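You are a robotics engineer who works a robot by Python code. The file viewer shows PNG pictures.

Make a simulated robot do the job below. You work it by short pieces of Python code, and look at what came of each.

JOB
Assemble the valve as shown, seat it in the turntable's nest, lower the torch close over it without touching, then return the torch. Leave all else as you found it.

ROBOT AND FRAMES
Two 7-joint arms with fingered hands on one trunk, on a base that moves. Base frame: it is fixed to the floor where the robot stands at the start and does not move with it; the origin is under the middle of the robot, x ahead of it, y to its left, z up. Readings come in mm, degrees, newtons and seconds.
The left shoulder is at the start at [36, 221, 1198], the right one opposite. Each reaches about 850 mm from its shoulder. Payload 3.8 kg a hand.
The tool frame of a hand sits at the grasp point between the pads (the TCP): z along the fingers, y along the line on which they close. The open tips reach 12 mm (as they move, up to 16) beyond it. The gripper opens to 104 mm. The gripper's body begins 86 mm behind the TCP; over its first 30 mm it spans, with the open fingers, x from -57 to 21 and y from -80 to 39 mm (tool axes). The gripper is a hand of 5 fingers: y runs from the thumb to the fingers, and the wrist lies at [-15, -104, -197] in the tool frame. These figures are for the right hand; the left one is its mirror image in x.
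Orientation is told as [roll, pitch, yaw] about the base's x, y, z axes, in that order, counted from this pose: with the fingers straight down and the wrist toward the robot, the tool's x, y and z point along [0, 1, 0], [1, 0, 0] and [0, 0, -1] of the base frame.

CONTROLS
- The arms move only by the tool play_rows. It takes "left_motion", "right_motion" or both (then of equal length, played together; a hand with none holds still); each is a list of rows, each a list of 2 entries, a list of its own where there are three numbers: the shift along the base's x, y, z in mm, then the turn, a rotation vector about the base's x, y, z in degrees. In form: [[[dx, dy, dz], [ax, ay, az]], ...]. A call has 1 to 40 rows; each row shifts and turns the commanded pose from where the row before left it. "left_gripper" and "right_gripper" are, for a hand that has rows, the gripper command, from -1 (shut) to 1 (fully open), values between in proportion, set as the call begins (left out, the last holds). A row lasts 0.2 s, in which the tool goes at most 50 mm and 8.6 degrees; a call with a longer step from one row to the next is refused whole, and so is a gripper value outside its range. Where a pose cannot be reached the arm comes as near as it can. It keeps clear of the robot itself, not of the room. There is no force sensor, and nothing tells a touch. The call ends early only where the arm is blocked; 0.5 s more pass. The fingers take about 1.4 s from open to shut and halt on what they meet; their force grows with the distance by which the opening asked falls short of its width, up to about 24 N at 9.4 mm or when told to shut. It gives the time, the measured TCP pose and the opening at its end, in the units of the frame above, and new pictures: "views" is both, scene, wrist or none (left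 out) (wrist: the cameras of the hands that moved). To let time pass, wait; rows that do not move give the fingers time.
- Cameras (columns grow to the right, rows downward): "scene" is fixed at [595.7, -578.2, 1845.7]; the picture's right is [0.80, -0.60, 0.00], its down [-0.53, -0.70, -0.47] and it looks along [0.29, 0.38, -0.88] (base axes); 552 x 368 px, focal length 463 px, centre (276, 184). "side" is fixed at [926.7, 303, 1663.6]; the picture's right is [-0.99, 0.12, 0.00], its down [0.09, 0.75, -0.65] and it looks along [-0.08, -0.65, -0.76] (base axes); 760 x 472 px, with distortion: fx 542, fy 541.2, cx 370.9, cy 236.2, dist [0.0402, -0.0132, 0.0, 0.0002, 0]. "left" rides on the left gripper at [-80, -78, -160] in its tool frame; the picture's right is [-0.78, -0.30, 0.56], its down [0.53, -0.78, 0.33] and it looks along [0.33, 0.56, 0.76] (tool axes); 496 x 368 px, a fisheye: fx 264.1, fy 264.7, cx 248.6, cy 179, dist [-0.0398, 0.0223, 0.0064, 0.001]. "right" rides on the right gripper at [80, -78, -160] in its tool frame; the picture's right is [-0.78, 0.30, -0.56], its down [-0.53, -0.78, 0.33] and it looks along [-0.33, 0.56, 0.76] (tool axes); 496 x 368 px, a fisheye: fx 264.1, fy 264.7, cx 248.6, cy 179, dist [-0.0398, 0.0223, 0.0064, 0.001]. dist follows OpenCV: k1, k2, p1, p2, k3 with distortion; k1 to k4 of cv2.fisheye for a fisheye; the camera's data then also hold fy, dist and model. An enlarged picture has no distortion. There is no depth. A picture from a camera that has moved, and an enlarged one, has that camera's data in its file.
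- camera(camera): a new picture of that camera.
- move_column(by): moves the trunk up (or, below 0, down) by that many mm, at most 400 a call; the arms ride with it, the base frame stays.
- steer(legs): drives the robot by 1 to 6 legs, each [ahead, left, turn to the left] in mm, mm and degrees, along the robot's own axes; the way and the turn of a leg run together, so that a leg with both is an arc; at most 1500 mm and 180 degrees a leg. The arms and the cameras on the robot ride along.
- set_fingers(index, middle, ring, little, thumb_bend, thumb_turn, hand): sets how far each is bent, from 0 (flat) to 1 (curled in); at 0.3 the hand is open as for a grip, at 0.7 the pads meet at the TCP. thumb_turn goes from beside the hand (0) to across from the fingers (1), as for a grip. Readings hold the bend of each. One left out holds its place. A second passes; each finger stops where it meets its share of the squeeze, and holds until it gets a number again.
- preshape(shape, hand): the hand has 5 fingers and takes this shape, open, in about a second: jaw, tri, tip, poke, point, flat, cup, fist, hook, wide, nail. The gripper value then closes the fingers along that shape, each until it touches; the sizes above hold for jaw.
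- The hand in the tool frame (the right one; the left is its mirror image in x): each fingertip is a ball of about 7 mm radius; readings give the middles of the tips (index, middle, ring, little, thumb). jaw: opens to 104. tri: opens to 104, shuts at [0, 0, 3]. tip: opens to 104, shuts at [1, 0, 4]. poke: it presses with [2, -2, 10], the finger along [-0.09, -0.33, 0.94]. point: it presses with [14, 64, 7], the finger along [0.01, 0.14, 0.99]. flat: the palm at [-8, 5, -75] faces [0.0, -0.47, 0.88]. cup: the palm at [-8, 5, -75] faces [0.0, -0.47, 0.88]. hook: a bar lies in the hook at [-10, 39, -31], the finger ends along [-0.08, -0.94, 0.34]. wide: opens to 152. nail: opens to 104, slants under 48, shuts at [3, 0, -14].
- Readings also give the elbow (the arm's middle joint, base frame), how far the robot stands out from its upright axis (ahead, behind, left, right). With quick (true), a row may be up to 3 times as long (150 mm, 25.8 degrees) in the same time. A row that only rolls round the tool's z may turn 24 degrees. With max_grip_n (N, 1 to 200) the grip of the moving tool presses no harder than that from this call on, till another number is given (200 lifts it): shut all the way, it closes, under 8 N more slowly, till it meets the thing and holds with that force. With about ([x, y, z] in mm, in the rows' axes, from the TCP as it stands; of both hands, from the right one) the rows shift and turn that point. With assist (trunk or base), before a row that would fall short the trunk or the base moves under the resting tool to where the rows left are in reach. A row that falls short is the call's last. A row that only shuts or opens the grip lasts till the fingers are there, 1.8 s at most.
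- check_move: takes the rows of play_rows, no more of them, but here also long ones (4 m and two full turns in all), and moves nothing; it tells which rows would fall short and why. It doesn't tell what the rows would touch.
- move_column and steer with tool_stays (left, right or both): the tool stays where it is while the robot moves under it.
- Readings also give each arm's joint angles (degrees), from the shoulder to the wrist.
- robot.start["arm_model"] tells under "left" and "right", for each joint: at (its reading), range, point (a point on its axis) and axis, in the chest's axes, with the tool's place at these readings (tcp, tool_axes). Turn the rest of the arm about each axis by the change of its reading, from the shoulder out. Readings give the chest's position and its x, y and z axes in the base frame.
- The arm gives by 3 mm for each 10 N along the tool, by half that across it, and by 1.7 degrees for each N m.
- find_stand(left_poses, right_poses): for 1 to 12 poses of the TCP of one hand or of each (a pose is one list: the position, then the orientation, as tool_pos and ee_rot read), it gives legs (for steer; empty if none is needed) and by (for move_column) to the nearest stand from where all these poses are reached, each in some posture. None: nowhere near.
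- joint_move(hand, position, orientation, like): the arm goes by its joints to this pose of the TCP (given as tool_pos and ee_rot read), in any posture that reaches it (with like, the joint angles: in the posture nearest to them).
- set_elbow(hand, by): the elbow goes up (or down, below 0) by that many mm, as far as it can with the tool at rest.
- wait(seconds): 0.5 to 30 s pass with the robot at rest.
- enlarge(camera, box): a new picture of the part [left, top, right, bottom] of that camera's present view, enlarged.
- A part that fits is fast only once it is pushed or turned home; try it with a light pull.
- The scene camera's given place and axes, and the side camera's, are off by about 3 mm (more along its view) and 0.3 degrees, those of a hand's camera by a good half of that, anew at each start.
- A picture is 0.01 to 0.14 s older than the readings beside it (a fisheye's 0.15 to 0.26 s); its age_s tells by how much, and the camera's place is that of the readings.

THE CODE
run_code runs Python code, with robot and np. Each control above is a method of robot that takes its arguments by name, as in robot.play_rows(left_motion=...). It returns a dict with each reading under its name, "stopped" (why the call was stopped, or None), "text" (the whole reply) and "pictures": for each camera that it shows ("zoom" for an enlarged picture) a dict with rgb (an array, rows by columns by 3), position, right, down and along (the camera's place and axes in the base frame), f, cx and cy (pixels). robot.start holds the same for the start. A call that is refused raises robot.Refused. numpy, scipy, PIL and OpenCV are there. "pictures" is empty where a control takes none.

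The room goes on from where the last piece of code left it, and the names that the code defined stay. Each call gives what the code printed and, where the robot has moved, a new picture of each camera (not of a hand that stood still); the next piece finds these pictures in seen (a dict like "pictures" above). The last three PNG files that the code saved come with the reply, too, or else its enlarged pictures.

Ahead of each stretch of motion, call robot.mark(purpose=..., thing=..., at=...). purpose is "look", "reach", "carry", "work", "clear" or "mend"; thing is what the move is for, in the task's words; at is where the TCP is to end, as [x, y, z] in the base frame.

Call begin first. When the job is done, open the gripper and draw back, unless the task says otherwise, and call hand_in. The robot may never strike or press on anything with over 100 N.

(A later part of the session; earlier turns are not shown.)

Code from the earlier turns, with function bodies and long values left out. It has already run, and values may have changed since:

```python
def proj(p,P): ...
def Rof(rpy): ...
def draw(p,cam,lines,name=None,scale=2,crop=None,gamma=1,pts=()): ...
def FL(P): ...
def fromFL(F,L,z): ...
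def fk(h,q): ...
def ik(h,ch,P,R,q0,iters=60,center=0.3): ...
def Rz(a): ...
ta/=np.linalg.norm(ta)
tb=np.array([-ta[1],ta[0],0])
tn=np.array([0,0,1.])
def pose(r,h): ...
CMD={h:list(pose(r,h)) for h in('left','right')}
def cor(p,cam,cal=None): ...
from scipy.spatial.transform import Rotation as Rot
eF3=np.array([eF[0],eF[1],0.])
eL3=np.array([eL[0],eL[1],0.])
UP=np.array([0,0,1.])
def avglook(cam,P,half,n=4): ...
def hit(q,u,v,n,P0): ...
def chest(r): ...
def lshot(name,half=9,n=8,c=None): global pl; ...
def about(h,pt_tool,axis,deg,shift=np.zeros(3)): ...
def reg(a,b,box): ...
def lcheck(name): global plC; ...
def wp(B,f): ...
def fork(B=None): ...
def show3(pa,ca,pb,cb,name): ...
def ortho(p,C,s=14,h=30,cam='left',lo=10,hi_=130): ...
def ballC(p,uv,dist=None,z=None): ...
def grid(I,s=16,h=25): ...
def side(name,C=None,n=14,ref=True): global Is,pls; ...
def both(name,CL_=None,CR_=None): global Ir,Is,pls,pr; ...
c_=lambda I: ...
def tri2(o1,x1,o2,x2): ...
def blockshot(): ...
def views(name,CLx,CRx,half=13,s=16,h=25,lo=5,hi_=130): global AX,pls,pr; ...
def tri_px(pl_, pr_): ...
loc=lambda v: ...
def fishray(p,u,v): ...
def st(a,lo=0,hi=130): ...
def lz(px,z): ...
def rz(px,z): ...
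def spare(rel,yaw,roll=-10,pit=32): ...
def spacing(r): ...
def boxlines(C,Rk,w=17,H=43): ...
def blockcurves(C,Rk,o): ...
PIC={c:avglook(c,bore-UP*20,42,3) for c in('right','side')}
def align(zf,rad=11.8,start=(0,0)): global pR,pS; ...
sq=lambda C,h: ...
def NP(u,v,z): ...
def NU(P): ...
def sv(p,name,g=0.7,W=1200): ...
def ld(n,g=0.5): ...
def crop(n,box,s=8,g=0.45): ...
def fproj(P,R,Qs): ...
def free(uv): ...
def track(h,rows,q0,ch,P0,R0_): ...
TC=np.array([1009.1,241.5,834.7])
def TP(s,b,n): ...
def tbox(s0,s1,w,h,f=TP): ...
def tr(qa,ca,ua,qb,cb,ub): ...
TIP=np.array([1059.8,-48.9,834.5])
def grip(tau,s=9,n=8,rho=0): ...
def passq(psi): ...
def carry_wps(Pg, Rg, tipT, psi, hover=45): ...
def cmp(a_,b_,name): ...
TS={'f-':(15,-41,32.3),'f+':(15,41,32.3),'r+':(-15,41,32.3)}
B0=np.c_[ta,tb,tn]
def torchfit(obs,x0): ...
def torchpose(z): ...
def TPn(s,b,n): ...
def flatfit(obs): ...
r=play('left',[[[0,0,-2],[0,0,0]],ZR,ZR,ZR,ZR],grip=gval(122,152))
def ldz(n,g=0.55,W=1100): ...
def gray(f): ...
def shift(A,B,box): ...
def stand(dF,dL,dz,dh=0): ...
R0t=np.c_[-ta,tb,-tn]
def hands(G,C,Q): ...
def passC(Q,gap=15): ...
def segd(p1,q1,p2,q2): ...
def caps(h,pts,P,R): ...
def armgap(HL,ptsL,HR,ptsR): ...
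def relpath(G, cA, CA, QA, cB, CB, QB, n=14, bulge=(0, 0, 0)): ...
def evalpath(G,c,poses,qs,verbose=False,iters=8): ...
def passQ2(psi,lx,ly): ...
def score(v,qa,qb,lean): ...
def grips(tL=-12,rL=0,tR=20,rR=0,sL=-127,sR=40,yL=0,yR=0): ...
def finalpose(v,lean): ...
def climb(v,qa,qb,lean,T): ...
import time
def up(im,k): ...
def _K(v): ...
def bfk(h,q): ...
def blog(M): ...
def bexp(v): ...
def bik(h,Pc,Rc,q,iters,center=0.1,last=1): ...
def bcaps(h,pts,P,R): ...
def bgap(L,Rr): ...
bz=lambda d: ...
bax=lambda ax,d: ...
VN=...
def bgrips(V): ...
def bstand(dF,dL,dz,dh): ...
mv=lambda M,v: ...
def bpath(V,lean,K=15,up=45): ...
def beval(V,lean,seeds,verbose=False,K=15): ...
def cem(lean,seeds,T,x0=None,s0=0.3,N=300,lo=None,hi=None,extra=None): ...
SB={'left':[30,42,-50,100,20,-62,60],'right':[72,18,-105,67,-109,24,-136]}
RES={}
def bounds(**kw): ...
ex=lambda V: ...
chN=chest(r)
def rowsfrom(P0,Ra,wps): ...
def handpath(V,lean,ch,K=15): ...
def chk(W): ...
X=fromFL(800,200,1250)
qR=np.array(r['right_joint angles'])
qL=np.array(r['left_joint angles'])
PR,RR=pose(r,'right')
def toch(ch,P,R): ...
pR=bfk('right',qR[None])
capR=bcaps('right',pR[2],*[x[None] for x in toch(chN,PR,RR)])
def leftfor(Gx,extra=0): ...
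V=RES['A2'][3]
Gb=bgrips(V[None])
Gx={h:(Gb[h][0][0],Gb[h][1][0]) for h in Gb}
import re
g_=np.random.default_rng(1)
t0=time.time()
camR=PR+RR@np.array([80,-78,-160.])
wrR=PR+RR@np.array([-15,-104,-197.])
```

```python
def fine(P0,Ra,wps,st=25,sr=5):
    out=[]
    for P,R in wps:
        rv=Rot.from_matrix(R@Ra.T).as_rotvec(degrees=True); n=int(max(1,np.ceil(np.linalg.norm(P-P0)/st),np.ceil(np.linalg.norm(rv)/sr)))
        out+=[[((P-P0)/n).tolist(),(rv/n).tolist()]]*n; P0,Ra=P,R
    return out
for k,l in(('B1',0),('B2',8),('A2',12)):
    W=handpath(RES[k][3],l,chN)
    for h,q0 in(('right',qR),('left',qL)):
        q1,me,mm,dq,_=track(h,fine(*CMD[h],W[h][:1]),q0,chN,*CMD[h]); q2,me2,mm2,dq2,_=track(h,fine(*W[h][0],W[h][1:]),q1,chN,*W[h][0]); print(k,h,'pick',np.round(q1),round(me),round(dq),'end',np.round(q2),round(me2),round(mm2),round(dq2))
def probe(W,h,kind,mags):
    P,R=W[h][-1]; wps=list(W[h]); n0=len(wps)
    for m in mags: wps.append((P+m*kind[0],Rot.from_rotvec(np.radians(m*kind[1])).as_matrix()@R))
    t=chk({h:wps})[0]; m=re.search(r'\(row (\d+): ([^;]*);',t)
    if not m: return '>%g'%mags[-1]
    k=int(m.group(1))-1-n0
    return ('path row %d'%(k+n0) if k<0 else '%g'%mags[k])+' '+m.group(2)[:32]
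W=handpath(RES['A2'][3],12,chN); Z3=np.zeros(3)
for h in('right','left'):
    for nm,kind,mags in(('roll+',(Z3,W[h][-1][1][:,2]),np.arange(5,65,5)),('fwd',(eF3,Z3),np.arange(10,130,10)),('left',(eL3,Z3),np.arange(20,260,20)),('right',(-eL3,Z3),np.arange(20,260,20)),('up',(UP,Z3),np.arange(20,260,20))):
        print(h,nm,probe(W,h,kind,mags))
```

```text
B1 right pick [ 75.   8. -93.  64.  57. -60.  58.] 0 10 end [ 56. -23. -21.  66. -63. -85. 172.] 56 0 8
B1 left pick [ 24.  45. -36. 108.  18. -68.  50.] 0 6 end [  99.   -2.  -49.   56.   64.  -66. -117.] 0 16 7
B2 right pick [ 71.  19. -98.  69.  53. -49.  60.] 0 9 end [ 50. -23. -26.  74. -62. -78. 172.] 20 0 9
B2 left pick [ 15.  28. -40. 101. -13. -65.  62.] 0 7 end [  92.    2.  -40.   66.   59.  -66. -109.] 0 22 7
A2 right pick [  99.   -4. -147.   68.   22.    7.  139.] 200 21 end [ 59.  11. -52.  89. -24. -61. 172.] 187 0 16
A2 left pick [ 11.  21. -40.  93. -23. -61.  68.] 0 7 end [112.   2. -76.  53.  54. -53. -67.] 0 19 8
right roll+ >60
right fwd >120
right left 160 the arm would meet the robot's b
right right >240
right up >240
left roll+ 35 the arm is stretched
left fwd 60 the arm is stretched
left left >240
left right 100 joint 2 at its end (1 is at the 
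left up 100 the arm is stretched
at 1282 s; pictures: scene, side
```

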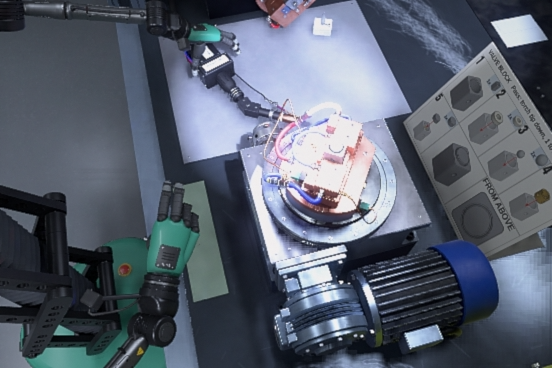

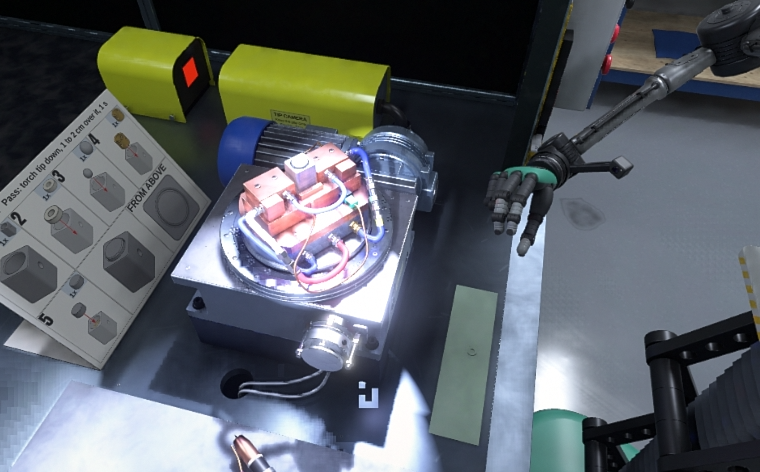

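```python
p=robot.enlarge(camera='right',box=[0,0,200,300])['pictures']['zoom']; PIC['cab']=p
print({k:v for k,v in p.items() if k!='rgb'},p['rgb'].shape)
sv(p,'c8_cable.png',0.5,800)
p2=robot.enlarge(camera='scene',box=[60,0,280,120])['pictures']['zoom']; PIC['cab2']=p2; sv(p2,'c8_cable2.png',0.55,1200)
```

```text
{'position': array([ 492.7, -249.9, 1115.5]), 'right': array([ 0.45, -0.88,  0.16]), 'down': array([ 0.11, -0.12, -0.99]), 'along': array([0.89, 0.46, 0.04]), 'f': 170.4, 'cx': 365.1, 'cy': 365.1, 'age_s': 0.22} (496, 496, 3)
at 1282 s; pictures: c8_cable.png, c8_cable2.png
```

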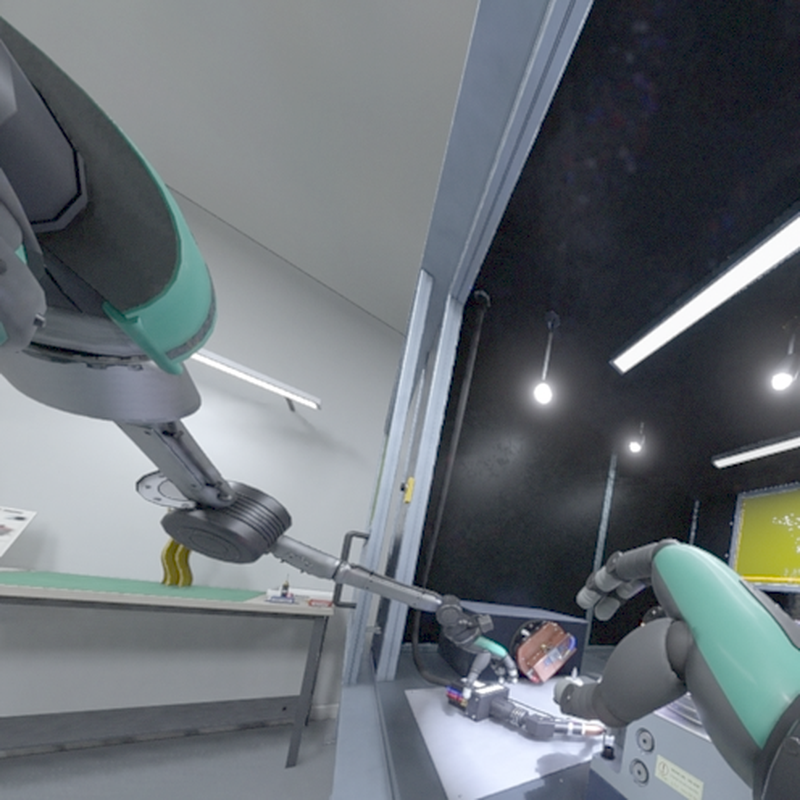

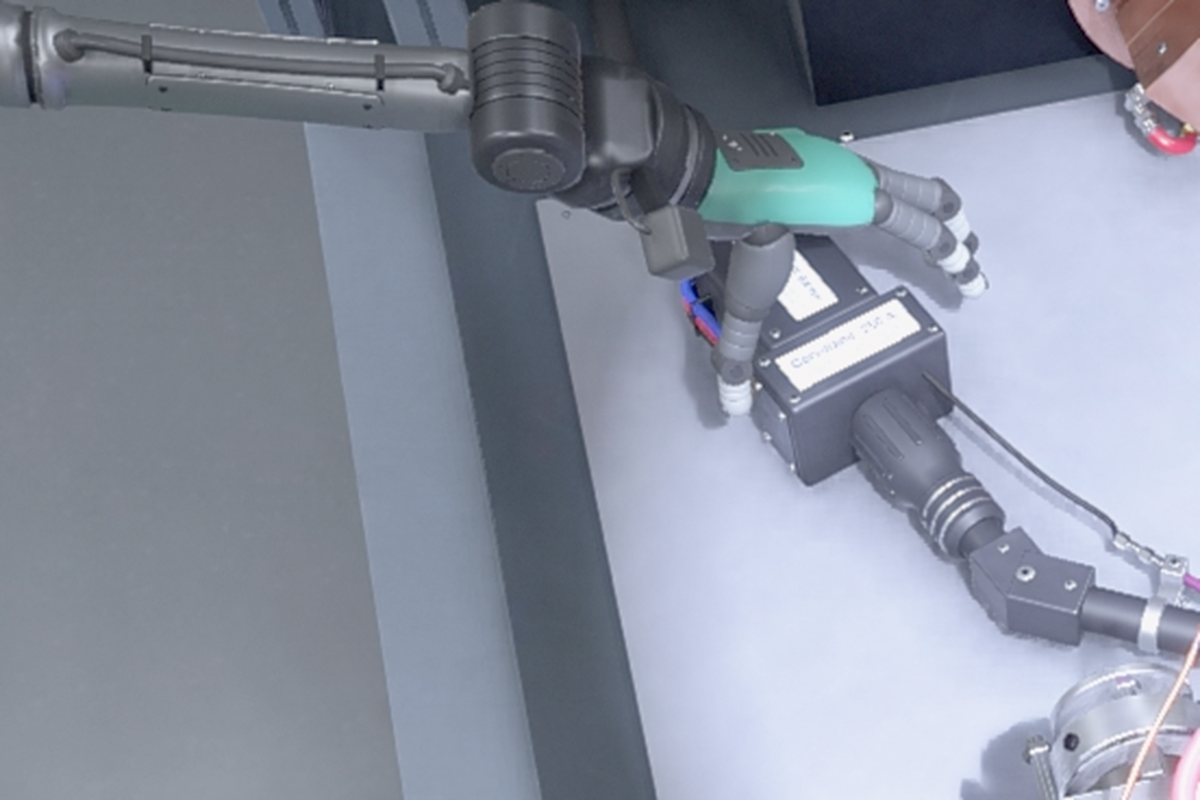

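```python
def bgrips(V):
    tL,rL,yL,tR,rR,yR,dsR=V[:,6:13].T
    return {'left':(-127*ta-11*tn+0*tL[:,None],bax(ta,rL)@bz(yL)@bax(tb,tL)@R0t),'right':((42+dsR)[:,None]*ta+4*tb-11*tn,bax(ta,rR)@bz(yR)@bax(tb,tR)@R0t)}
fixg=dict(tL=(-3,-3),yL=(0,0),rL=(12,12),tR=(6,6),yR=(0,0),rR=(-8,-8),dsR=(0,0),dhA=(0,0),dhB=(0,0),dFB=(12,12),dFA=(12,12))
lo2,hi2=bounds(**fixg,dzA=(0,0),dLA=(280,350),dLB=(-130,0))
lo3,hi3=bounds(**fixg,dzA=(63,63),dLA=(280,350),dLB=(-130,0))
RES['B3']=cem(4,SB,28,lo=lo2,hi=hi2,extra=ex); RES['B4']=cem(8,SB,28,lo=lo2,hi=hi2,extra=ex); RES['B5']=cem(8,SB,28,lo=lo3,hi=hi3,extra=ex)
for k,s,l in(('B3',SB,4),('B4',SB,8),('B5',SB,8)): print(k); beval(RES[k][3][None],l,s,verbose=True)
```

```text
: np.float64(0.0)} [-22.  -8.   0.  -4.  41.  -3.  -1.  94.  24.  -4.  10.   3.]
gens 37 score [15.1 22.2  0. ] {'dFB': np.float64(12.0), 'dLB': np.float64(-125.3), 'dhB': np.float64(0.0), 'psi': np.float64(-24.3), 'lx': np.float64(-0.9), 'ly': np.float64(-0.7), 'tL': np.float64(-3.0), 'rL': np.float64(12.0), 'yL': np.float64(0.0), 'tR': np.float64(6.0), 'rR': np.float64(-8.0), 'yR': np.float64(0.0), 'dsR': np.float64(0.0), 'dFA': np.float64(12.0), 'dLA': np.float64(350.0), 'dhA': np.float64(0.0), 'dzA': np.float64(0.0)} [ -4.  -1.  -8.  -7.  39.  -0. -22.  97.  19.  -3.  21.   5.]
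gens 36 score [13.5 19.7  0. ] {'dFB': np.float64(12.0), 'dLB': np.float64(-126.8), 'dhB': np.float64(0.0), 'psi': np.float64(-23.8), 'lx': np.float64(-1.0), 'ly': np.float64(-0.8), 'tL': np.float64(-3.0), 'rL': np.float64(12.0), 'yL': np.float64(0.0), 'tR': np.float64(6.0), 'rR': np.float64(-8.0), 'yR': np.float64(0.0), 'dsR': np.float64(0.0), 'dFA': np.float64(12.0), 'dLA': np.float64(350.0), 'dhA': np.float64(0.0), 'dzA': np.float64(63.0)} [ -4. -11.  14.  -4.  38.   4. -17.  90.   2.  -6.  24.   2.]
B3
0 [ 555.   74. -482.]  l e0 m51 [ 18  38 -51  93 -10 -52  78] r e0 m30 [  68    7 -109   54 -123   37 -120] gap 75 (4, 2) cam 29
1 [ 555.   74. -432.]  l e0 m42 [ 19  42 -49 102  -5 -58  74] r e0 m34 [  73   11 -107   65 -123   42 -117] gap 75 (4, 2) cam 29
2 [ 554.   66. -395.]  l e0 m44 [ 33  42 -51 100  21 -68  51] r e0 m36 [  75   13 -102   63 -105   50 -123] gap 75 (4, 2) cam 29
3 [ 556.   63. -356.]  l e0 m40 [ 45  38 -52  92  37 -75  33] r e0 m38 [  77   15  -98   64  -97   59 -118] gap 75 (4, 2) cam 29
4 [ 559.   65. -317.]  l e0 m36 [ 55  34 -52  82  47 -79  18] r e0 m40 [  80   17  -96   67  -94   65 -108] gap 75 (4, 2) cam 29
5 [ 564.   69. -277.]  l e0 m34 [ 62  30 -53  73  53 -81   4] r e0 m41 [ 84  18 -94  71 -94  69 -95] gap 75 (4, 2) cam 29
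6 [ 571.   75. -236.]  l e0 m33 [ 69  27 -52  64  58 -82  -9] r e0 m41 [ 88  18 -94  76 -95  72 -82] gap 75 (4, 2) cam 29
7 [ 580.   81. -196.]  l e0 m34 [ 75  24 -52  58  62 -81 -21] r e0 m41 [ 92  18 -94  80 -98  74 -68] gap 75 (4, 2) cam 29
8 [ 589.   87. -156.]  l e0 m35 [ 80  21 -51  54  64 -80 -32] r e0 m39 [  97   17  -94   84 -102   76  -54] gap 75 (4, 2) cam 29
9 [ 599.   91. -117.]  l e0 m37 [ 85  20 -50  51  66 -78 -42] r e0 m37 [ 101   15  -95   86 -107   78  -40] gap 75 (4, 2) cam 29
10 [610.  91. -78.]  l e0 m39 [ 89  18 -49  49  68 -76 -52] r e0 m36 [ 105   13  -97   88 -113   79  -27] gap 75 (4, 2) cam 29
11 [620.  87. -41.]  l e0 m39 [ 93  16 -48  50  69 -74 -62] r e0 m33 [ 108   11  -99   89 -120   82  -13] gap 75 (4, 2) cam 29
12 [631.  78.  -5.]  l e0 m38 [ 96  15 -48  51  70 -72 -71] r e0 m31 [ 110    8 -101   88 -126   84    0] gap 73 (1, 4) cam 29
13 [642.  61.  29.]  l e0 m35 [ 99  12 -48  52  71 -70 -81] r e0 m28 [ 112    5 -104   85 -132   87   13] gap 59 (1, 2) cam 29
14 [652.  37.  61.]  l e0 m32 [102   9 -49  52  72 -67 -91] r e0 m26 [ 113    3 -107   81 -136   89   24] gap 51 (1, 2) cam 29
15 [662.   3.  91.]  l e0 m27 [ 105    4  -51   49   72  -66 -102] r e0 m24 [ 114    1 -109   75 -139   91   35] gap 53 (1, 2) cam 29
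16 [670. -42. 118.]  l e0 m19 [ 110   -4  -52   42   74  -64 -114] r e0 m23 [ 115    1 -110   69 -140   92   45] gap 63 (1, 1) cam 29
17 [670. -42.  73.]  l e0 m24 [ 103    1  -55   55   71  -62 -109] r e0 m23 [ 113    0 -114   71 -140   92   50] gap 67 (1, 1) cam 29
B4
0 [ 555.   73. -482.]  l e0 m51 [ 18  38 -51  93 -10 -52  78] r e0 m30 [  68    7 -109   55 -123   37 -119] gap 75 (4, 2) cam 29
1 [ 555.   73. -432.]  l e0 m42 [ 19  42 -49 102  -5 -58  74] r e0 m35 [  73   12 -107   65 -123   42 -117] gap 75 (4, 2) cam 29
2 [ 560.   68. -398.]  l e0 m45 [ 33  42 -51  99  20 -67  53] r e0 m34 [  75   11 -103   60 -103   50 -126] gap 75 (4, 2) cam 29
3 [ 564.   69. -361.]  l e0 m41 [ 44  38 -51  91  36 -74  35] r e0 m34 [  77   11  -98   57  -95   59 -125] gap 75 (4, 2) cam 29
4 [ 568.   72. -324.]  l e0 m36 [ 54  34 -52  80  46 -79  20] r e0 m34 [  79   11  -96   57  -91   66 -117] gap 75 (4, 2) cam 29
5 [ 572.   79. -285.]  l e0 m33 [ 62  30 -52  70  53 -82   6] r e0 m35 [  83   12  -94   60  -90   71 -106] gap 75 (4, 2) cam 29
6 [ 576.   86. -245.]  l e0 m32 [ 68  27 -52  62  58 -83  -6] r e0 m36 [ 87  13 -93  65 -90  74 -93] gap 75 (4, 2) cam 29
7 [ 581.   94. -205.]  l e0 m31 [ 75  24 -52  55  61 -84 -18] r e0 m37 [ 91  14 -93  70 -91  76 -80] gap 75 (4, 2) cam 29
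8 [ 585.  101. -165.]  l e0 m31 [ 80  21 -51  49  64 -84 -28] r e0 m37 [ 96  14 -93  76 -94  77 -66] gap 75 (4, 2) cam 29
9 [ 591.  105. -125.]  l e0 m32 [ 85  19 -51  46  66 -83 -38] r e0 m37 [100  14 -94  80 -98  77 -51] gap 75 (4, 2) cam 29
10 [597. 106. -86.]  l e0 m34 [ 90  18 -50  45  68 -81 -48] r e0 m36 [ 105   13  -95   84 -103   78  -37] gap 75 (4, 2) cam 29
11 [604. 102. -47.]  l e0 m35 [ 94  16 -49  45  69 -80 -57] r e0 m34 [ 109   11  -97   87 -110   80  -22] gap 75 (4, 2) cam 29
12 [613.  92.  -9.]  l e0 m37 [ 98  14 -49  47  70 -77 -66] r e0 m32 [ 112    9  -99   89 -117   82   -8] gap 73 (1, 4) cam 29
13 [623.  76.  27.]  l e0 m35 [101  12 -49  49  71 -74 -75] r e0 m30 [ 115    7 -102   88 -124   85    6] gap 59 (1, 2) cam 29
14 [635.  51.  61.]  l e0 m33 [103  10 -49  52  71 -71 -85] r e0 m27 [ 116    4 -106   85 -130   88   20] gap 49 (1, 2) cam 29
15 [649.  16.  93.]  l e0 m30 [105   7 -50  53  71 -67 -95] r e0 m24 [ 117    2 -109   80 -136   91   33] gap 50 (1, 2) cam 29
16 [665. -28. 123.]  l e0 m25 [ 107    2  -52   53   71  -62 -107] r e0 m23 [ 117    0 -113   71 -141   92   45] gap 66 (1, 2) cam 29
17 [665. -28.  78.]  l e0 m30 [ 100    7  -55   64   69  -60 -102] r e0 m22 [ 114   -1 -117   73 -142   92   50] gap 72 (1, 4) cam 29
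B5
0 [ 556.   73. -545.]  l e0 m54 [ 16  31 -51  79 -19 -43  82] r e0 m20 [  58   -3 -108   32 -116   28 -132] gap 75 (4, 2) cam 29
1 [ 556.   73. -495.]  l e0 m54 [ 16  36 -50  90 -12 -50  77] r e0 m28 [  67    5 -111   51 -122   34 -120] gap 75 (4, 2) cam 29
2 [ 561.   65. -448.]  l e0 m51 [ 29  37 -52  93  13 -64  55] r e0 m30 [  70    7 -104   50 -100   43 -134] gap 75 (4, 2) cam 29
3 [ 566.   62. -403.]  l e0 m42 [ 41  35 -52  88  29 -73  39] r e0 m32 [  72    9  -99   50  -92   53 -133] gap 75 (4, 2) cam 29
4 [ 571.   63. -359.]  l e0 m36 [ 51  32 -52  80  40 -79  24] r e0 m34 [  76   11  -96   53  -89   61 -125] gap 75 (4, 2) cam 29
5 [ 575.   67. -316.]  l e0 m33 [ 59  28 -53  70  47 -82  10] r e0 m36 [  79   13  -95   58  -88   66 -113] gap 75 (4, 2) cam 29
6 [ 580.   74. -274.]  l e0 m32 [ 66  24 -52  61  53 -83  -3] r e0 m38 [ 84  15 -95  64 -88  69 -99] gap 75 (4, 2) cam 29
7 [ 585.   81. -232.]  l e0 m32 [ 72  21 -52  54  57 -83 -15] r e0 m39 [ 88  16 -95  70 -90  71 -84] gap 75 (4, 2) cam 29
8 [ 590.   87. -192.]  l e0 m33 [ 78  19 -51  48  60 -82 -27] r e0 m39 [ 93  16 -95  75 -94  73 -70] gap 75 (4, 2) cam 29
9 [ 596.   92. -152.]  l e0 m34 [ 83  17 -50  44  63 -81 -38] r e0 m38 [ 98  15 -96  80 -98  75 -54] gap 75 (4, 2) cam 29
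10 [ 602.   93. -113.]  l e0 m35 [ 87  15 -49  42  66 -80 -48] r e0 m37 [ 103   14  -97   84 -103   77  -39] gap 75 (4, 2) cam 29
11 [610.  90. -74.]  l e0 m37 [ 91  14 -47  43  68 -78 -57] r e0 m35 [ 107   12  -99   87 -110   79  -24] gap 75 (4, 2) cam 29
12 [618.  82. -35.]  l e0 m36 [ 94  13 -47  45  69 -76 -66] r e0 m33 [ 111   10 -101   88 -116   82   -9] gap 74 (1, 4) cam 29
13 [628.  68.   4.]  l e0 m35 [ 97  12 -46  48  70 -73 -75] r e0 m29 [ 113    7 -104   88 -123   86    5] gap 61 (1, 2) cam 29
14 [639.  45.  43.]  l e0 m33 [100  10 -47  52  71 -70 -85] r e0 m26 [ 115    4 -107   85 -130   89   19] gap 50 (1, 2) cam 29
15 [651.  14.  83.]  l e0 m30 [103   7 -48  54  70 -67 -95] r e0 m24 [ 116    2 -110   80 -136   91   32] gap 50 (1, 2) cam 29
16 [665. -28. 123.]  l e0 m25 [ 106    2  -51   53   69  -63 -107] r e0 m23 [ 117    0 -113   72 -141   91   45] gap 64 (1, 2) cam 29
17 [665. -28.  78.]  l e0 m29 [ 100    6  -54   64   67  -61 -102] r e0 m22 [ 114    0 -117   73 -142   91   50] gap 71 (1, 4) cam 29
at 1282 s; pictures: none, as the robot has not moved
```

```python
def jpath(h,qa,qb,ch,n):
    out=[]
    for u in np.linspace(0,1,n+1)[1:]:
        p,R,_,_=fk(h,np.array(qa)+(np.array(qb,float)-qa)*u); out.append((ch[0]+ch[1]@p,ch[1]@R))
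    return out
qpickR=np.array([68,7,-109,54,-123,37,-120.]); qpreR=np.array([78,14,-105,72,-122,48,-114.])
ent=jpath('right',qR,qpreR,chN,6); print([np.round(FL(P)) for P,R in ent])
for k,l in(('B3',4),('B4',8)):
    W=handpath(RES[k][3],l,chN); W['right']=ent+W['right']
    print(k,chk({'right':W['right']}),chk({'left':W['left']}))
    for h in('right','left'):
        zt=W[h][-1][1][:,2]
        print(' ',h,[(nm,probe(W,h,kind,mags)) for nm,kind,mags in(('roll+',(Z3,zt),np.arange(5,55,5)),('fwd',(eF3,Z3),np.arange(10,130,10)),('back',(-eF3,Z3),np.arange(20,200,20)),('left',(eL3,Z3),np.arange(20,240,20)),('right',(-eL3,Z3),np.arange(20,240,20)),('up',(UP,Z3),np.arange(20,240,20)))])
```

```text
[array([ 686.,  139., 1036.]), array([701., 183., 998.]), array([712., 225., 970.]), array([725., 251., 940.]), array([764., 247., 914.]), array([850., 219., 926.])]
B3 ['every row is in reach'] ['every row is in reach']
  right [('roll+', '>50'), ('fwd', '110 joint 2 at its end (1 is at the '), ('back', '>180'), ('left', '120 joint 2, 5 at its end (1 is at t'), ('right', '>220'), ('up', '>220')]
  left [('roll+', '>50'), ('fwd', '60 the arm is stretched'), ('back', '>180'), ('left', '>220'), ('right', '120 joint 2 at its end (1 is at the '), ('up', '100 the arm is stretched')]
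B4 ['every row is in reach'] ['every row is in reach']
  right [('roll+', '>50'), ('fwd', '110 joint 2 at its end (1 is at the '), ('back', '>180'), ('left', '120 joint 2, 5 at its end (1 is at t'), ('right', '>220'), ('up', '>220')]
  left [('roll+', '>50'), ('fwd', '80 the arm is stretched'), ('back', '>180'), ('left', '>220'), ('right', '160 joint 2 at its end (1 is at the '), ('up', '120 the arm is stretched')]
at 1282 s; pictures: scene, side
```

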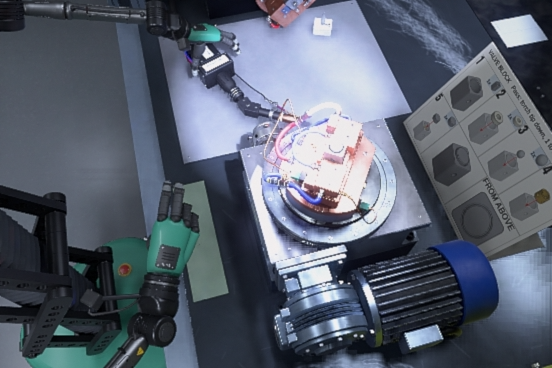

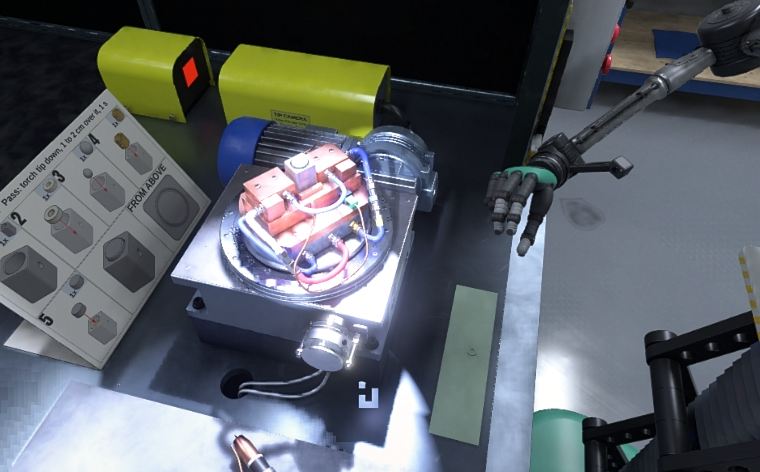

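```python
def tmodel(f):
    L=tbox(-21,21,47,31,f)+tbox(-105,-21,32,29,f)
    L.append(np.array([f(-137,0,0),f(160,0,0),f(279.9,92.6,0)]))
    th=np.linspace(0,2*np.pi,25)
    for s,rad in((25,22),(70,22),(-117,22),(-137,16)): L.append(np.array([f(s,rad*np.cos(t),rad*np.sin(t)) for t in th]))
    return L
def mkf(x):
    Rr=Rz(x[2]); c=TC+B0@np.array([x[0],x[1],0]); return lambda s,b,n: c+Rr@(s*ta+b*tb+n*tn)
f7=mkf([-1,1.5,7])
ps=avglook('scene',TP(20,0,0),130,4); PIC['ts']=ps; print(ps['rgb'].shape)
draw(ps,'scene',[], 'c8_ts.png',scale=1200/ps['rgb'].shape[1],gamma=0.7,pts=[f7(*m) for m in TS.values()])
pt=avglook('side',f7(270,85,0),50,4); PIC['tt']=pt; print(pt['rgb'].shape)
draw(pt,'side',[], 'c8_tt.png',scale=1000/pt['rgb'].shape[1],gamma=0.8,pts=[f7(279.9,92.6,-0.2)])
print([np.round(proj(cor(ps,'scene'),f7(*m))[0]*1200/ps['rgb'].shape[1]) for m in TS.values()],proj(cor(pt,'side'),f7(279.9,92.6,-0.2))*1000/pt['rgb'].shape[1])
```

```text
(368, 552, 3)
(473, 760, 3)
[array([559., 227.]), array([636., 187.]), array([618., 167.]), array([542., 206.]), array([508., 144.]), array([556., 120.])] [[464.71 347.9 ]]
at 1282 s; pictures: c8_ts.png, c8_tt.png
```

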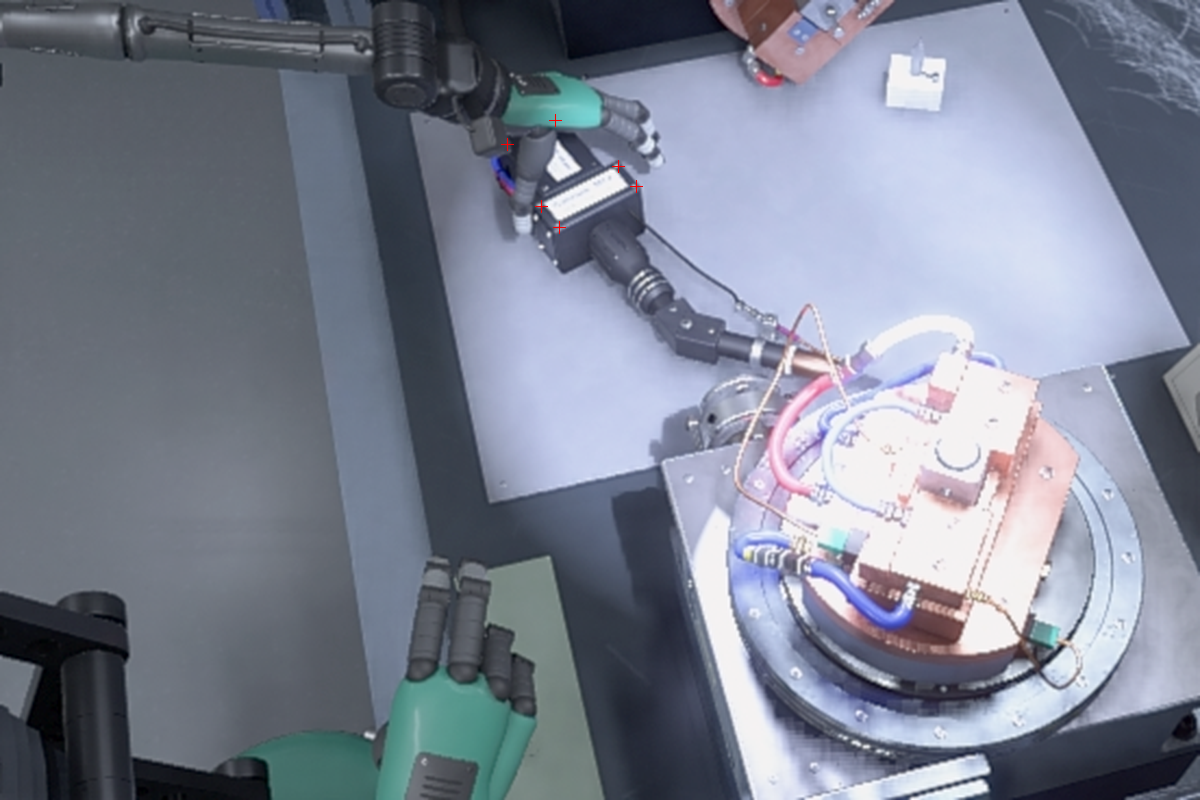

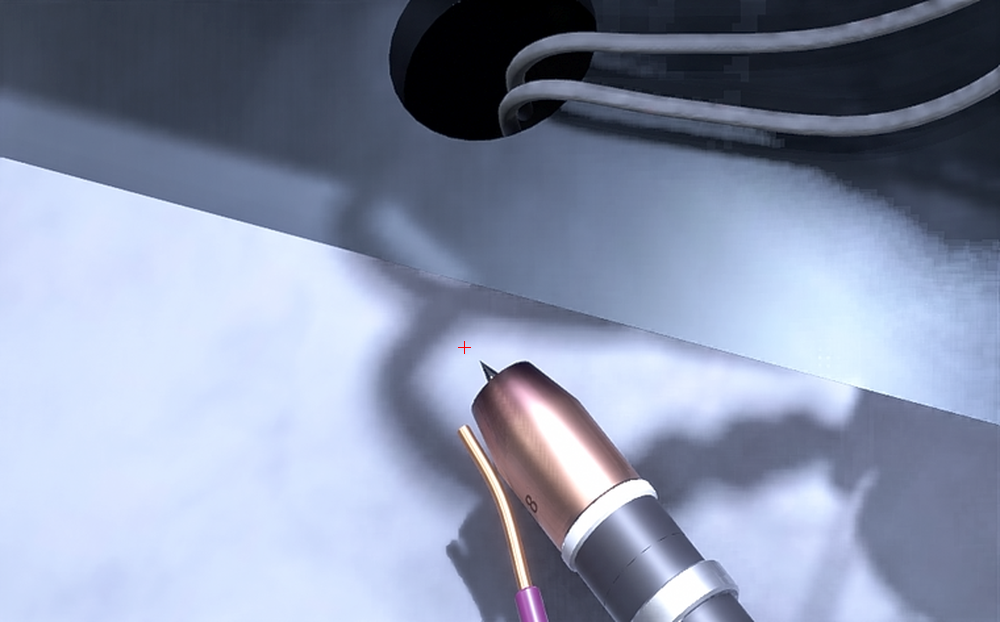

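```python
acc=[robot.enlarge(camera='scene',box=[232,56,324,117])['pictures']['zoom'] for i in range(4)]
ps=dict(acc[0]); ps['rgb']=np.mean([x['rgb'] for x in acc],0).astype(np.uint8); PIC['ts']=ps; k=1200/ps['rgb'].shape[1]
draw(ps,'scene',[], 'c8_ts2.png',scale=k,gamma=0.7)
print({n:np.round(proj(cor(ps,'scene'),f7(*m))[0]*k) for n,m in TS.items()},k)
pl=robot.enlarge(camera='left',box=[190,130,400,330])['pictures']['zoom']; PIC['tl']=pl; kl=1000/pl['rgb'].shape[1]
draw(pl,'left',tmodel(f7),'c8_tl.png',scale=kl,gamma=0.8,pts=[f7(*m) for m in TS.values()])
print({n:np.round(proj(cor(pl,'left'),f7(*m))[0]*kl) for n,m in TS.items()},kl)
```

```text
{'f-': array([-330.,  235.]), 'f+': array([-3., 64.]), 'r+': array([-79., -21.]), 'r-': array([-405.,  147.]), 'b-': array([-548., -117.]), 'b+': array([-345., -218.])} 2.1739130434782608
{'f-': array([455., 577.]), 'f+': array([288., 216.]), 'r+': array([173., 288.]), 'r-': array([298., 660.]), 'b-': array([-93., 779.]), 'b+': array([-111.,  535.])} 2.0161290322580645
at 1282 s; pictures: c8_ts2.png, c8_tl.png
```

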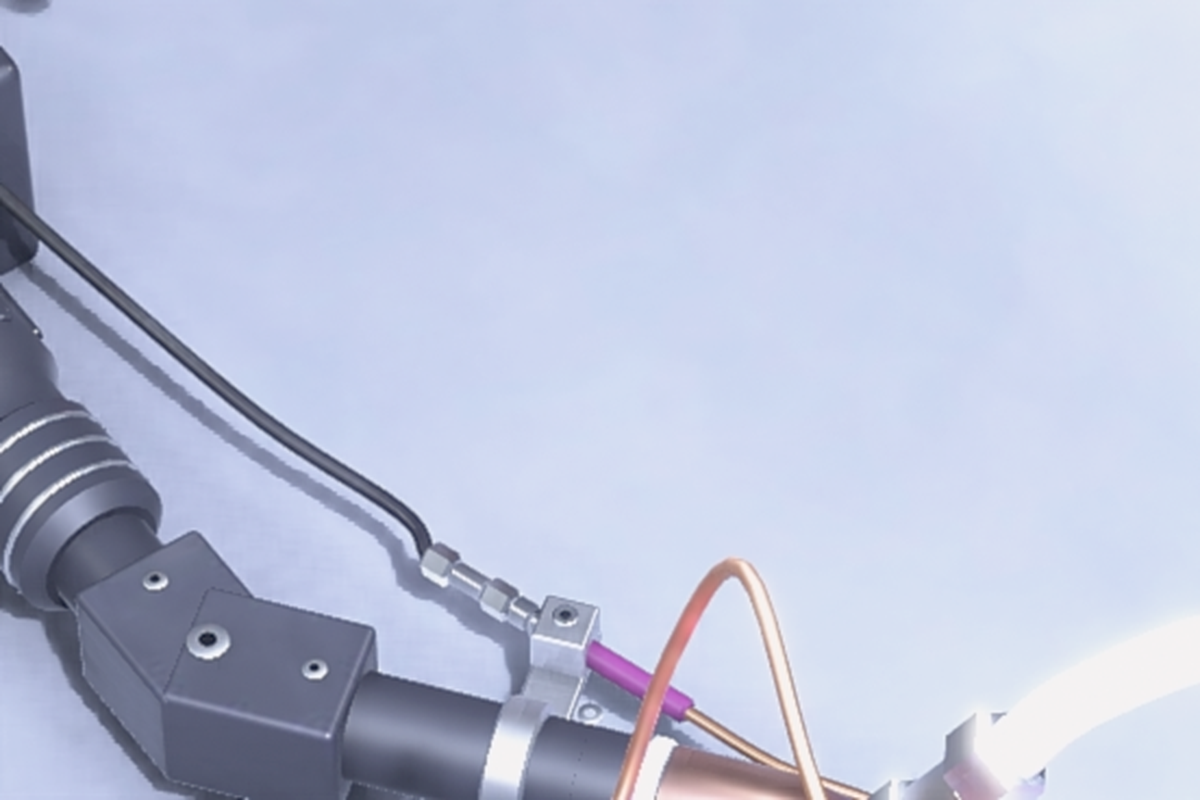

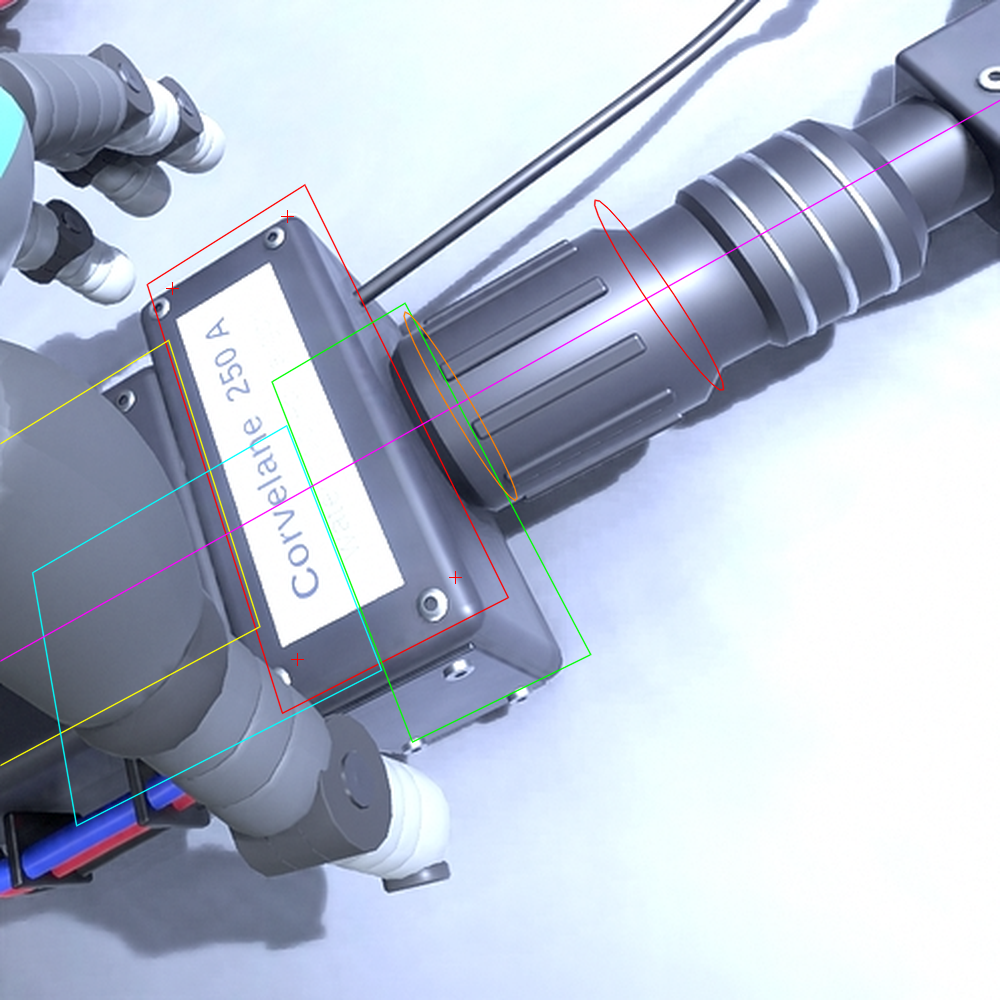

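```python
acc=[robot.enlarge(camera='scene',box=[172,36,264,97])['pictures']['zoom'] for i in range(4)]
ps=dict(acc[0]); ps['rgb']=np.mean([x['rgb'] for x in acc],0).astype(np.uint8); PIC['ts']=ps; k=1200/ps['rgb'].shape[1]
kt=1000/pt['rgb'].shape[1]
obs=[(pl,'left',(274/kl,237/kl),TS['f+']),(pl,'left',(431/kl,604/kl),TS['f-']),(pl,'left',(161/kl,308/kl),TS['r+']),(pt,'side',(481/kt,361/kt),(279.9,92.6,-0.2))]
xT,e=flatfit(obs); print(xT,e); fT=mkf(xT)
draw(ps,'scene',tmodel(fT), 'c8_ts2.png',scale=k,gamma=0.7,pts=[fT(*m) for m in TS.values()])
print({n:np.round(proj(cor(ps,'scene'),fT(*m))[0]*k) for n,m in TS.items()},k)
```

```text
[-5.33 -1.51  6.62] 0.5982802566169487
{'f-': array([430., 487.]), 'f+': array([758., 317.]), 'r+': array([683., 232.]), 'r-': array([356., 398.]), 'b-': array([217., 134.]), 'b+': array([420.,  34.])} 2.1739130434782608
at 1282 s; pictures: c8_ts2.png
```

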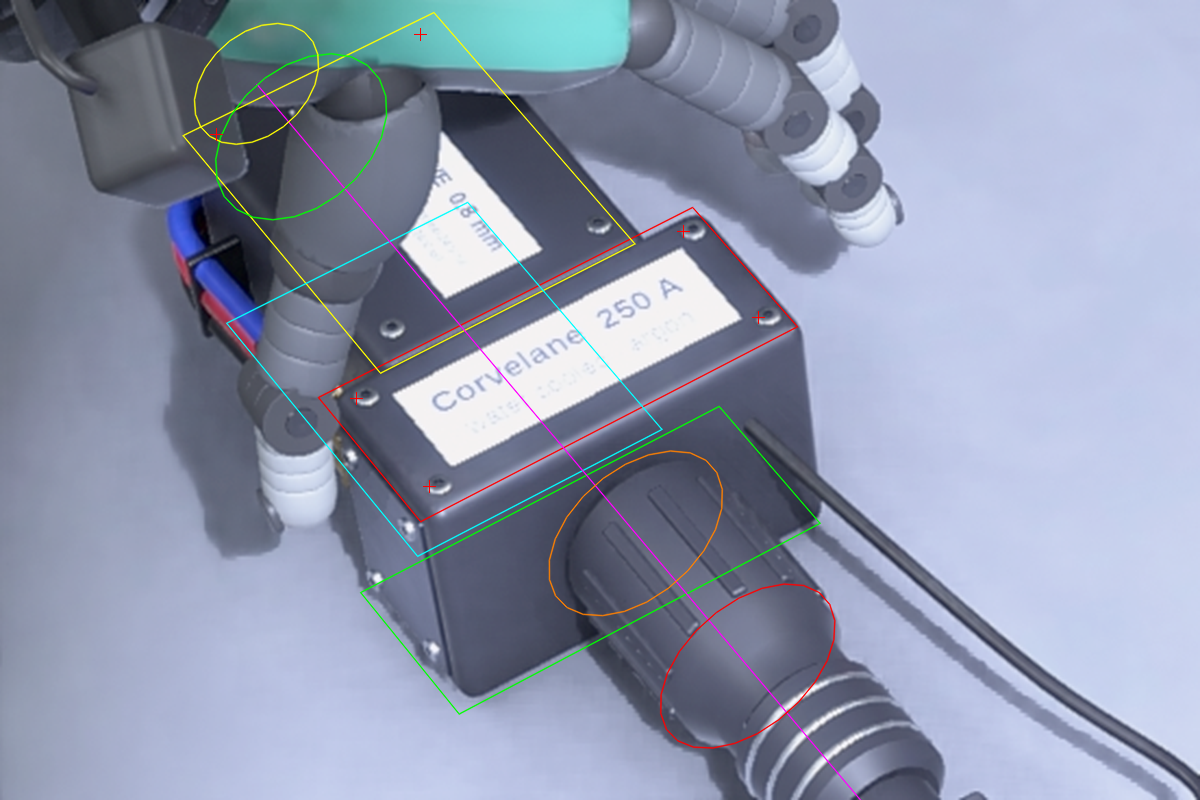

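```python
obs2=obs+[(ps,'scene',(u/k,v/k),TS[n]) for n,(u,v) in {'f-':(440,485),'f+':(768,315),'r+':(693,229),'r-':(366,396)}.items()]
xT,e=flatfit(obs2); print(xT,e); fT=mkf(xT); Cn=fT(0,0,0); Qn=Rz(xT[2])
q2=cor(PIC['cab2'],'scene'); k2=1200/PIC['cab2']['rgb'].shape[1]
for nm,uv in(('box corner',(818,105)),('box right edge',(1100,55)),('plate corner',(537,200))): print(nm,np.round(FL(hit(q2,uv[0]/k2,uv[1]/k2,UP,np.array([0,0,802.])))))
print('gland',np.round(FL(fT(-127,0,0))),'handle',np.round(FL(fT(42,0,0))),'tip',np.round(FL(fT(280,93,0))))
V3=RES['B3'][3].copy(); print(' '.join(f'{n}={x:.1f}' for n,x in zip(VN,V3)))
cA=stand(12,350,63,0); Gb=bgrips(V3[None]); G={h:(Gb[h][0][0],Gb[h][1][0]) for h in Gb}
qs={'left':np.array(SB['left'],float),'right':qpickR.copy()}
for i,(C,Q) in enumerate(bpath(V3[None],4)):
    C=cA[0]+cA[1]@C[0]; Q=cA[1]@Q[0]; H=hands(G,C,Q); o=''
    for h in H:
        qs[h],err,mg,pts=ik(h,cA,*H[h],qs[h],iters=30,center=0.1); o+=f' {h[0]}.elb {np.round(FL(pts[3])).astype(int)}'
    print(i,'C',np.round(FL(C)).astype(int),'tip',np.round(FL(C+Q@(TIP-TC))).astype(int),'gland',np.round(FL(C-Q@ta*137)).astype(int),o,'g(s,b,n)',np.round(B0.T@Q.T@-UP,2))
```

```text
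[-5.19 -0.34  6.45] 1.739261990191458
box corner [869. 852. 802.]
box right edge [1037.  849.  802.]
plate corner [702. 819. 802.]
gland [801. 726. 835.] handle [858. 567. 835.] tip [1027.  375.  835.]
dFB=12.0 dLB=-130.0 dhB=0.0 psi=-26.5 lx=-0.8 ly=-0.9 tL=-3.0 rL=12.0 yL=0.0 tR=6.0 rR=-8.0 yR=0.0 dsR=0.0 dFA=12.0 dLA=348.5 dhA=0.0 dzA=0.0 w1x=-21.8 w1y=-8.0 w1z=0.1 w1a=-3.9 w1b=40.6 w1c=-2.9 w2x=-0.7 w2y=94.2 w2z=23.8 w2a=-3.7 w2b=10.3 w2c=2.7
0 C [846 603 898] tip [1001  352  898] gland [813 736 898]  l.elb [ 421  907 1158] r.elb [ 605  298 1261] g(s,b,n) [-0. -0. -1.]
1 C [846 603 948] tip [1002  352  948] gland [814 736 948]  l.elb [ 422  922 1171] r.elb [ 615  275 1288] g(s,b,n) [-0. -0. -1.]
2 C [846 595 985] tip [955 325 936] gland [ 836  730 1000]  l.elb [ 473  923 1200] r.elb [ 617  264 1297] g(s,b,n) [ 0.11  0.21 -0.97]
3 C [ 848  592 1024] tip [902 311 950] gland [ 863  726 1043]  l.elb [ 517  911 1229] r.elb [ 619  256 1307] g(s,b,n) [ 0.14  0.36 -0.92]
4 C [ 852  593 1063] tip [852 310 982] gland [ 891  723 1083]  l.elb [ 551  895 1259] r.elb [ 621  249 1322] g(s,b,n) [ 0.14  0.44 -0.89]
5 C [ 858  597 1103] tip [ 809  318 1022] gland [ 918  719 1121]  l.elb [ 575  880 1289] r.elb [ 624  243 1342] g(s,b,n) [ 0.13  0.47 -0.88]
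6 C [ 865  603 1143] tip [ 774  335 1062] gland [ 944  714 1162]  l.elb [ 592  865 1317] r.elb [ 626  241 1365] g(s,b,n) [ 0.14  0.45 -0.88]
7 C [ 874  610 1183] tip [ 748  358 1096] gland [ 967  707 1207]  l.elb [ 603  852 1343] r.elb [ 627  242 1391] g(s,b,n) [ 0.18  0.4  -0.9 ]
8 C [ 883  616 1223] tip [ 730  386 1121] gland [ 988  697 1258]  l.elb [ 610  842 1368] r.elb [ 627  247 1417] g(s,b,n) [ 0.25  0.33 -0.91]
9 C [ 894  620 1262] tip [ 722  416 1136] gland [1004  684 1312]  l.elb [ 614  833 1391] r.elb [ 624  256 1443] g(s,b,n) [ 0.36  0.27 -0.89]
10 C [ 905  620 1301] tip [ 726  449 1141] gland [1014  666 1369]  l.elb [ 615  825 1412] r.elb [ 620  268 1466] g(s,b,n) [ 0.5   0.21 -0.84]
11 C [ 916  616 1338] tip [ 743  481 1141] gland [1018  642 1425]  l.elb [ 615  818 1430] r.elb [ 615  283 1487] g(s,b,n) [ 0.64  0.19 -0.74]
12 C [ 928  607 1374] tip [ 775  512 1140] gland [1015  611 1479]  l.elb [ 614  809 1447] r.elb [ 609  299 1502] g(s,b,n) [ 0.77  0.2  -0.61]
13 C [ 939  591 1408] tip [ 819  540 1143] gland [1006  572 1526]  l.elb [ 613  797 1461] r.elb [ 604  316 1513] g(s,b,n) [ 0.86  0.25 -0.44]
14 C [ 950  566 1440] tip [ 873  562 1155] gland [ 992  526 1564]  l.elb [ 612  778 1476] r.elb [ 601  329 1518] g(s,b,n) [ 0.91  0.33 -0.26]
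15 C [ 960  533 1470] tip [ 932  574 1179] gland [ 975  472 1591]  l.elb [ 609  751 1490] r.elb [ 599  338 1519] g(s,b,n) [ 0.89  0.45 -0.09]
16 C [ 970  488 1497] tip [ 991  572 1215] gland [ 958  410 1609]  l.elb [ 599  710 1508] r.elb [ 599  340 1519] g(s,b,n) [0.82 0.57 0.05]
17 C [ 969  488 1452] tip [ 991  572 1170] gland [ 957  410 1564]  l.elb [ 613  739 1479] r.elb [ 606  342 1503] g(s,b,n) [0.82 0.57 0.05]
at 1282 s; pictures: none, as the robot has not moved
```

```python
acc=[robot.enlarge(camera='right',box=[50,110,190,280])['pictures']['zoom'] for i in range(3)]
pp=dict(acc[0]); pp['rgb']=np.mean([x['rgb'] for x in acc],0).astype(np.uint8); PIC['post']=pp; kp=1100/pp['rgb'].shape[1]
L=[np.array([fromFL(F,l,805) for F in (500,900)]) for l in(800,900,1000)]+[np.array([fromFL(F,l,805) for l in (500,1300)]) for F in(578,650,720)]
draw(pp,'right',L,'c8_post.png',scale=kp,gamma=0.55); print(kp,pp['rgb'].shape)
```

```text
2.217741935483871 (496, 496, 3)
at 1282 s; pictures: c8_post.png
```

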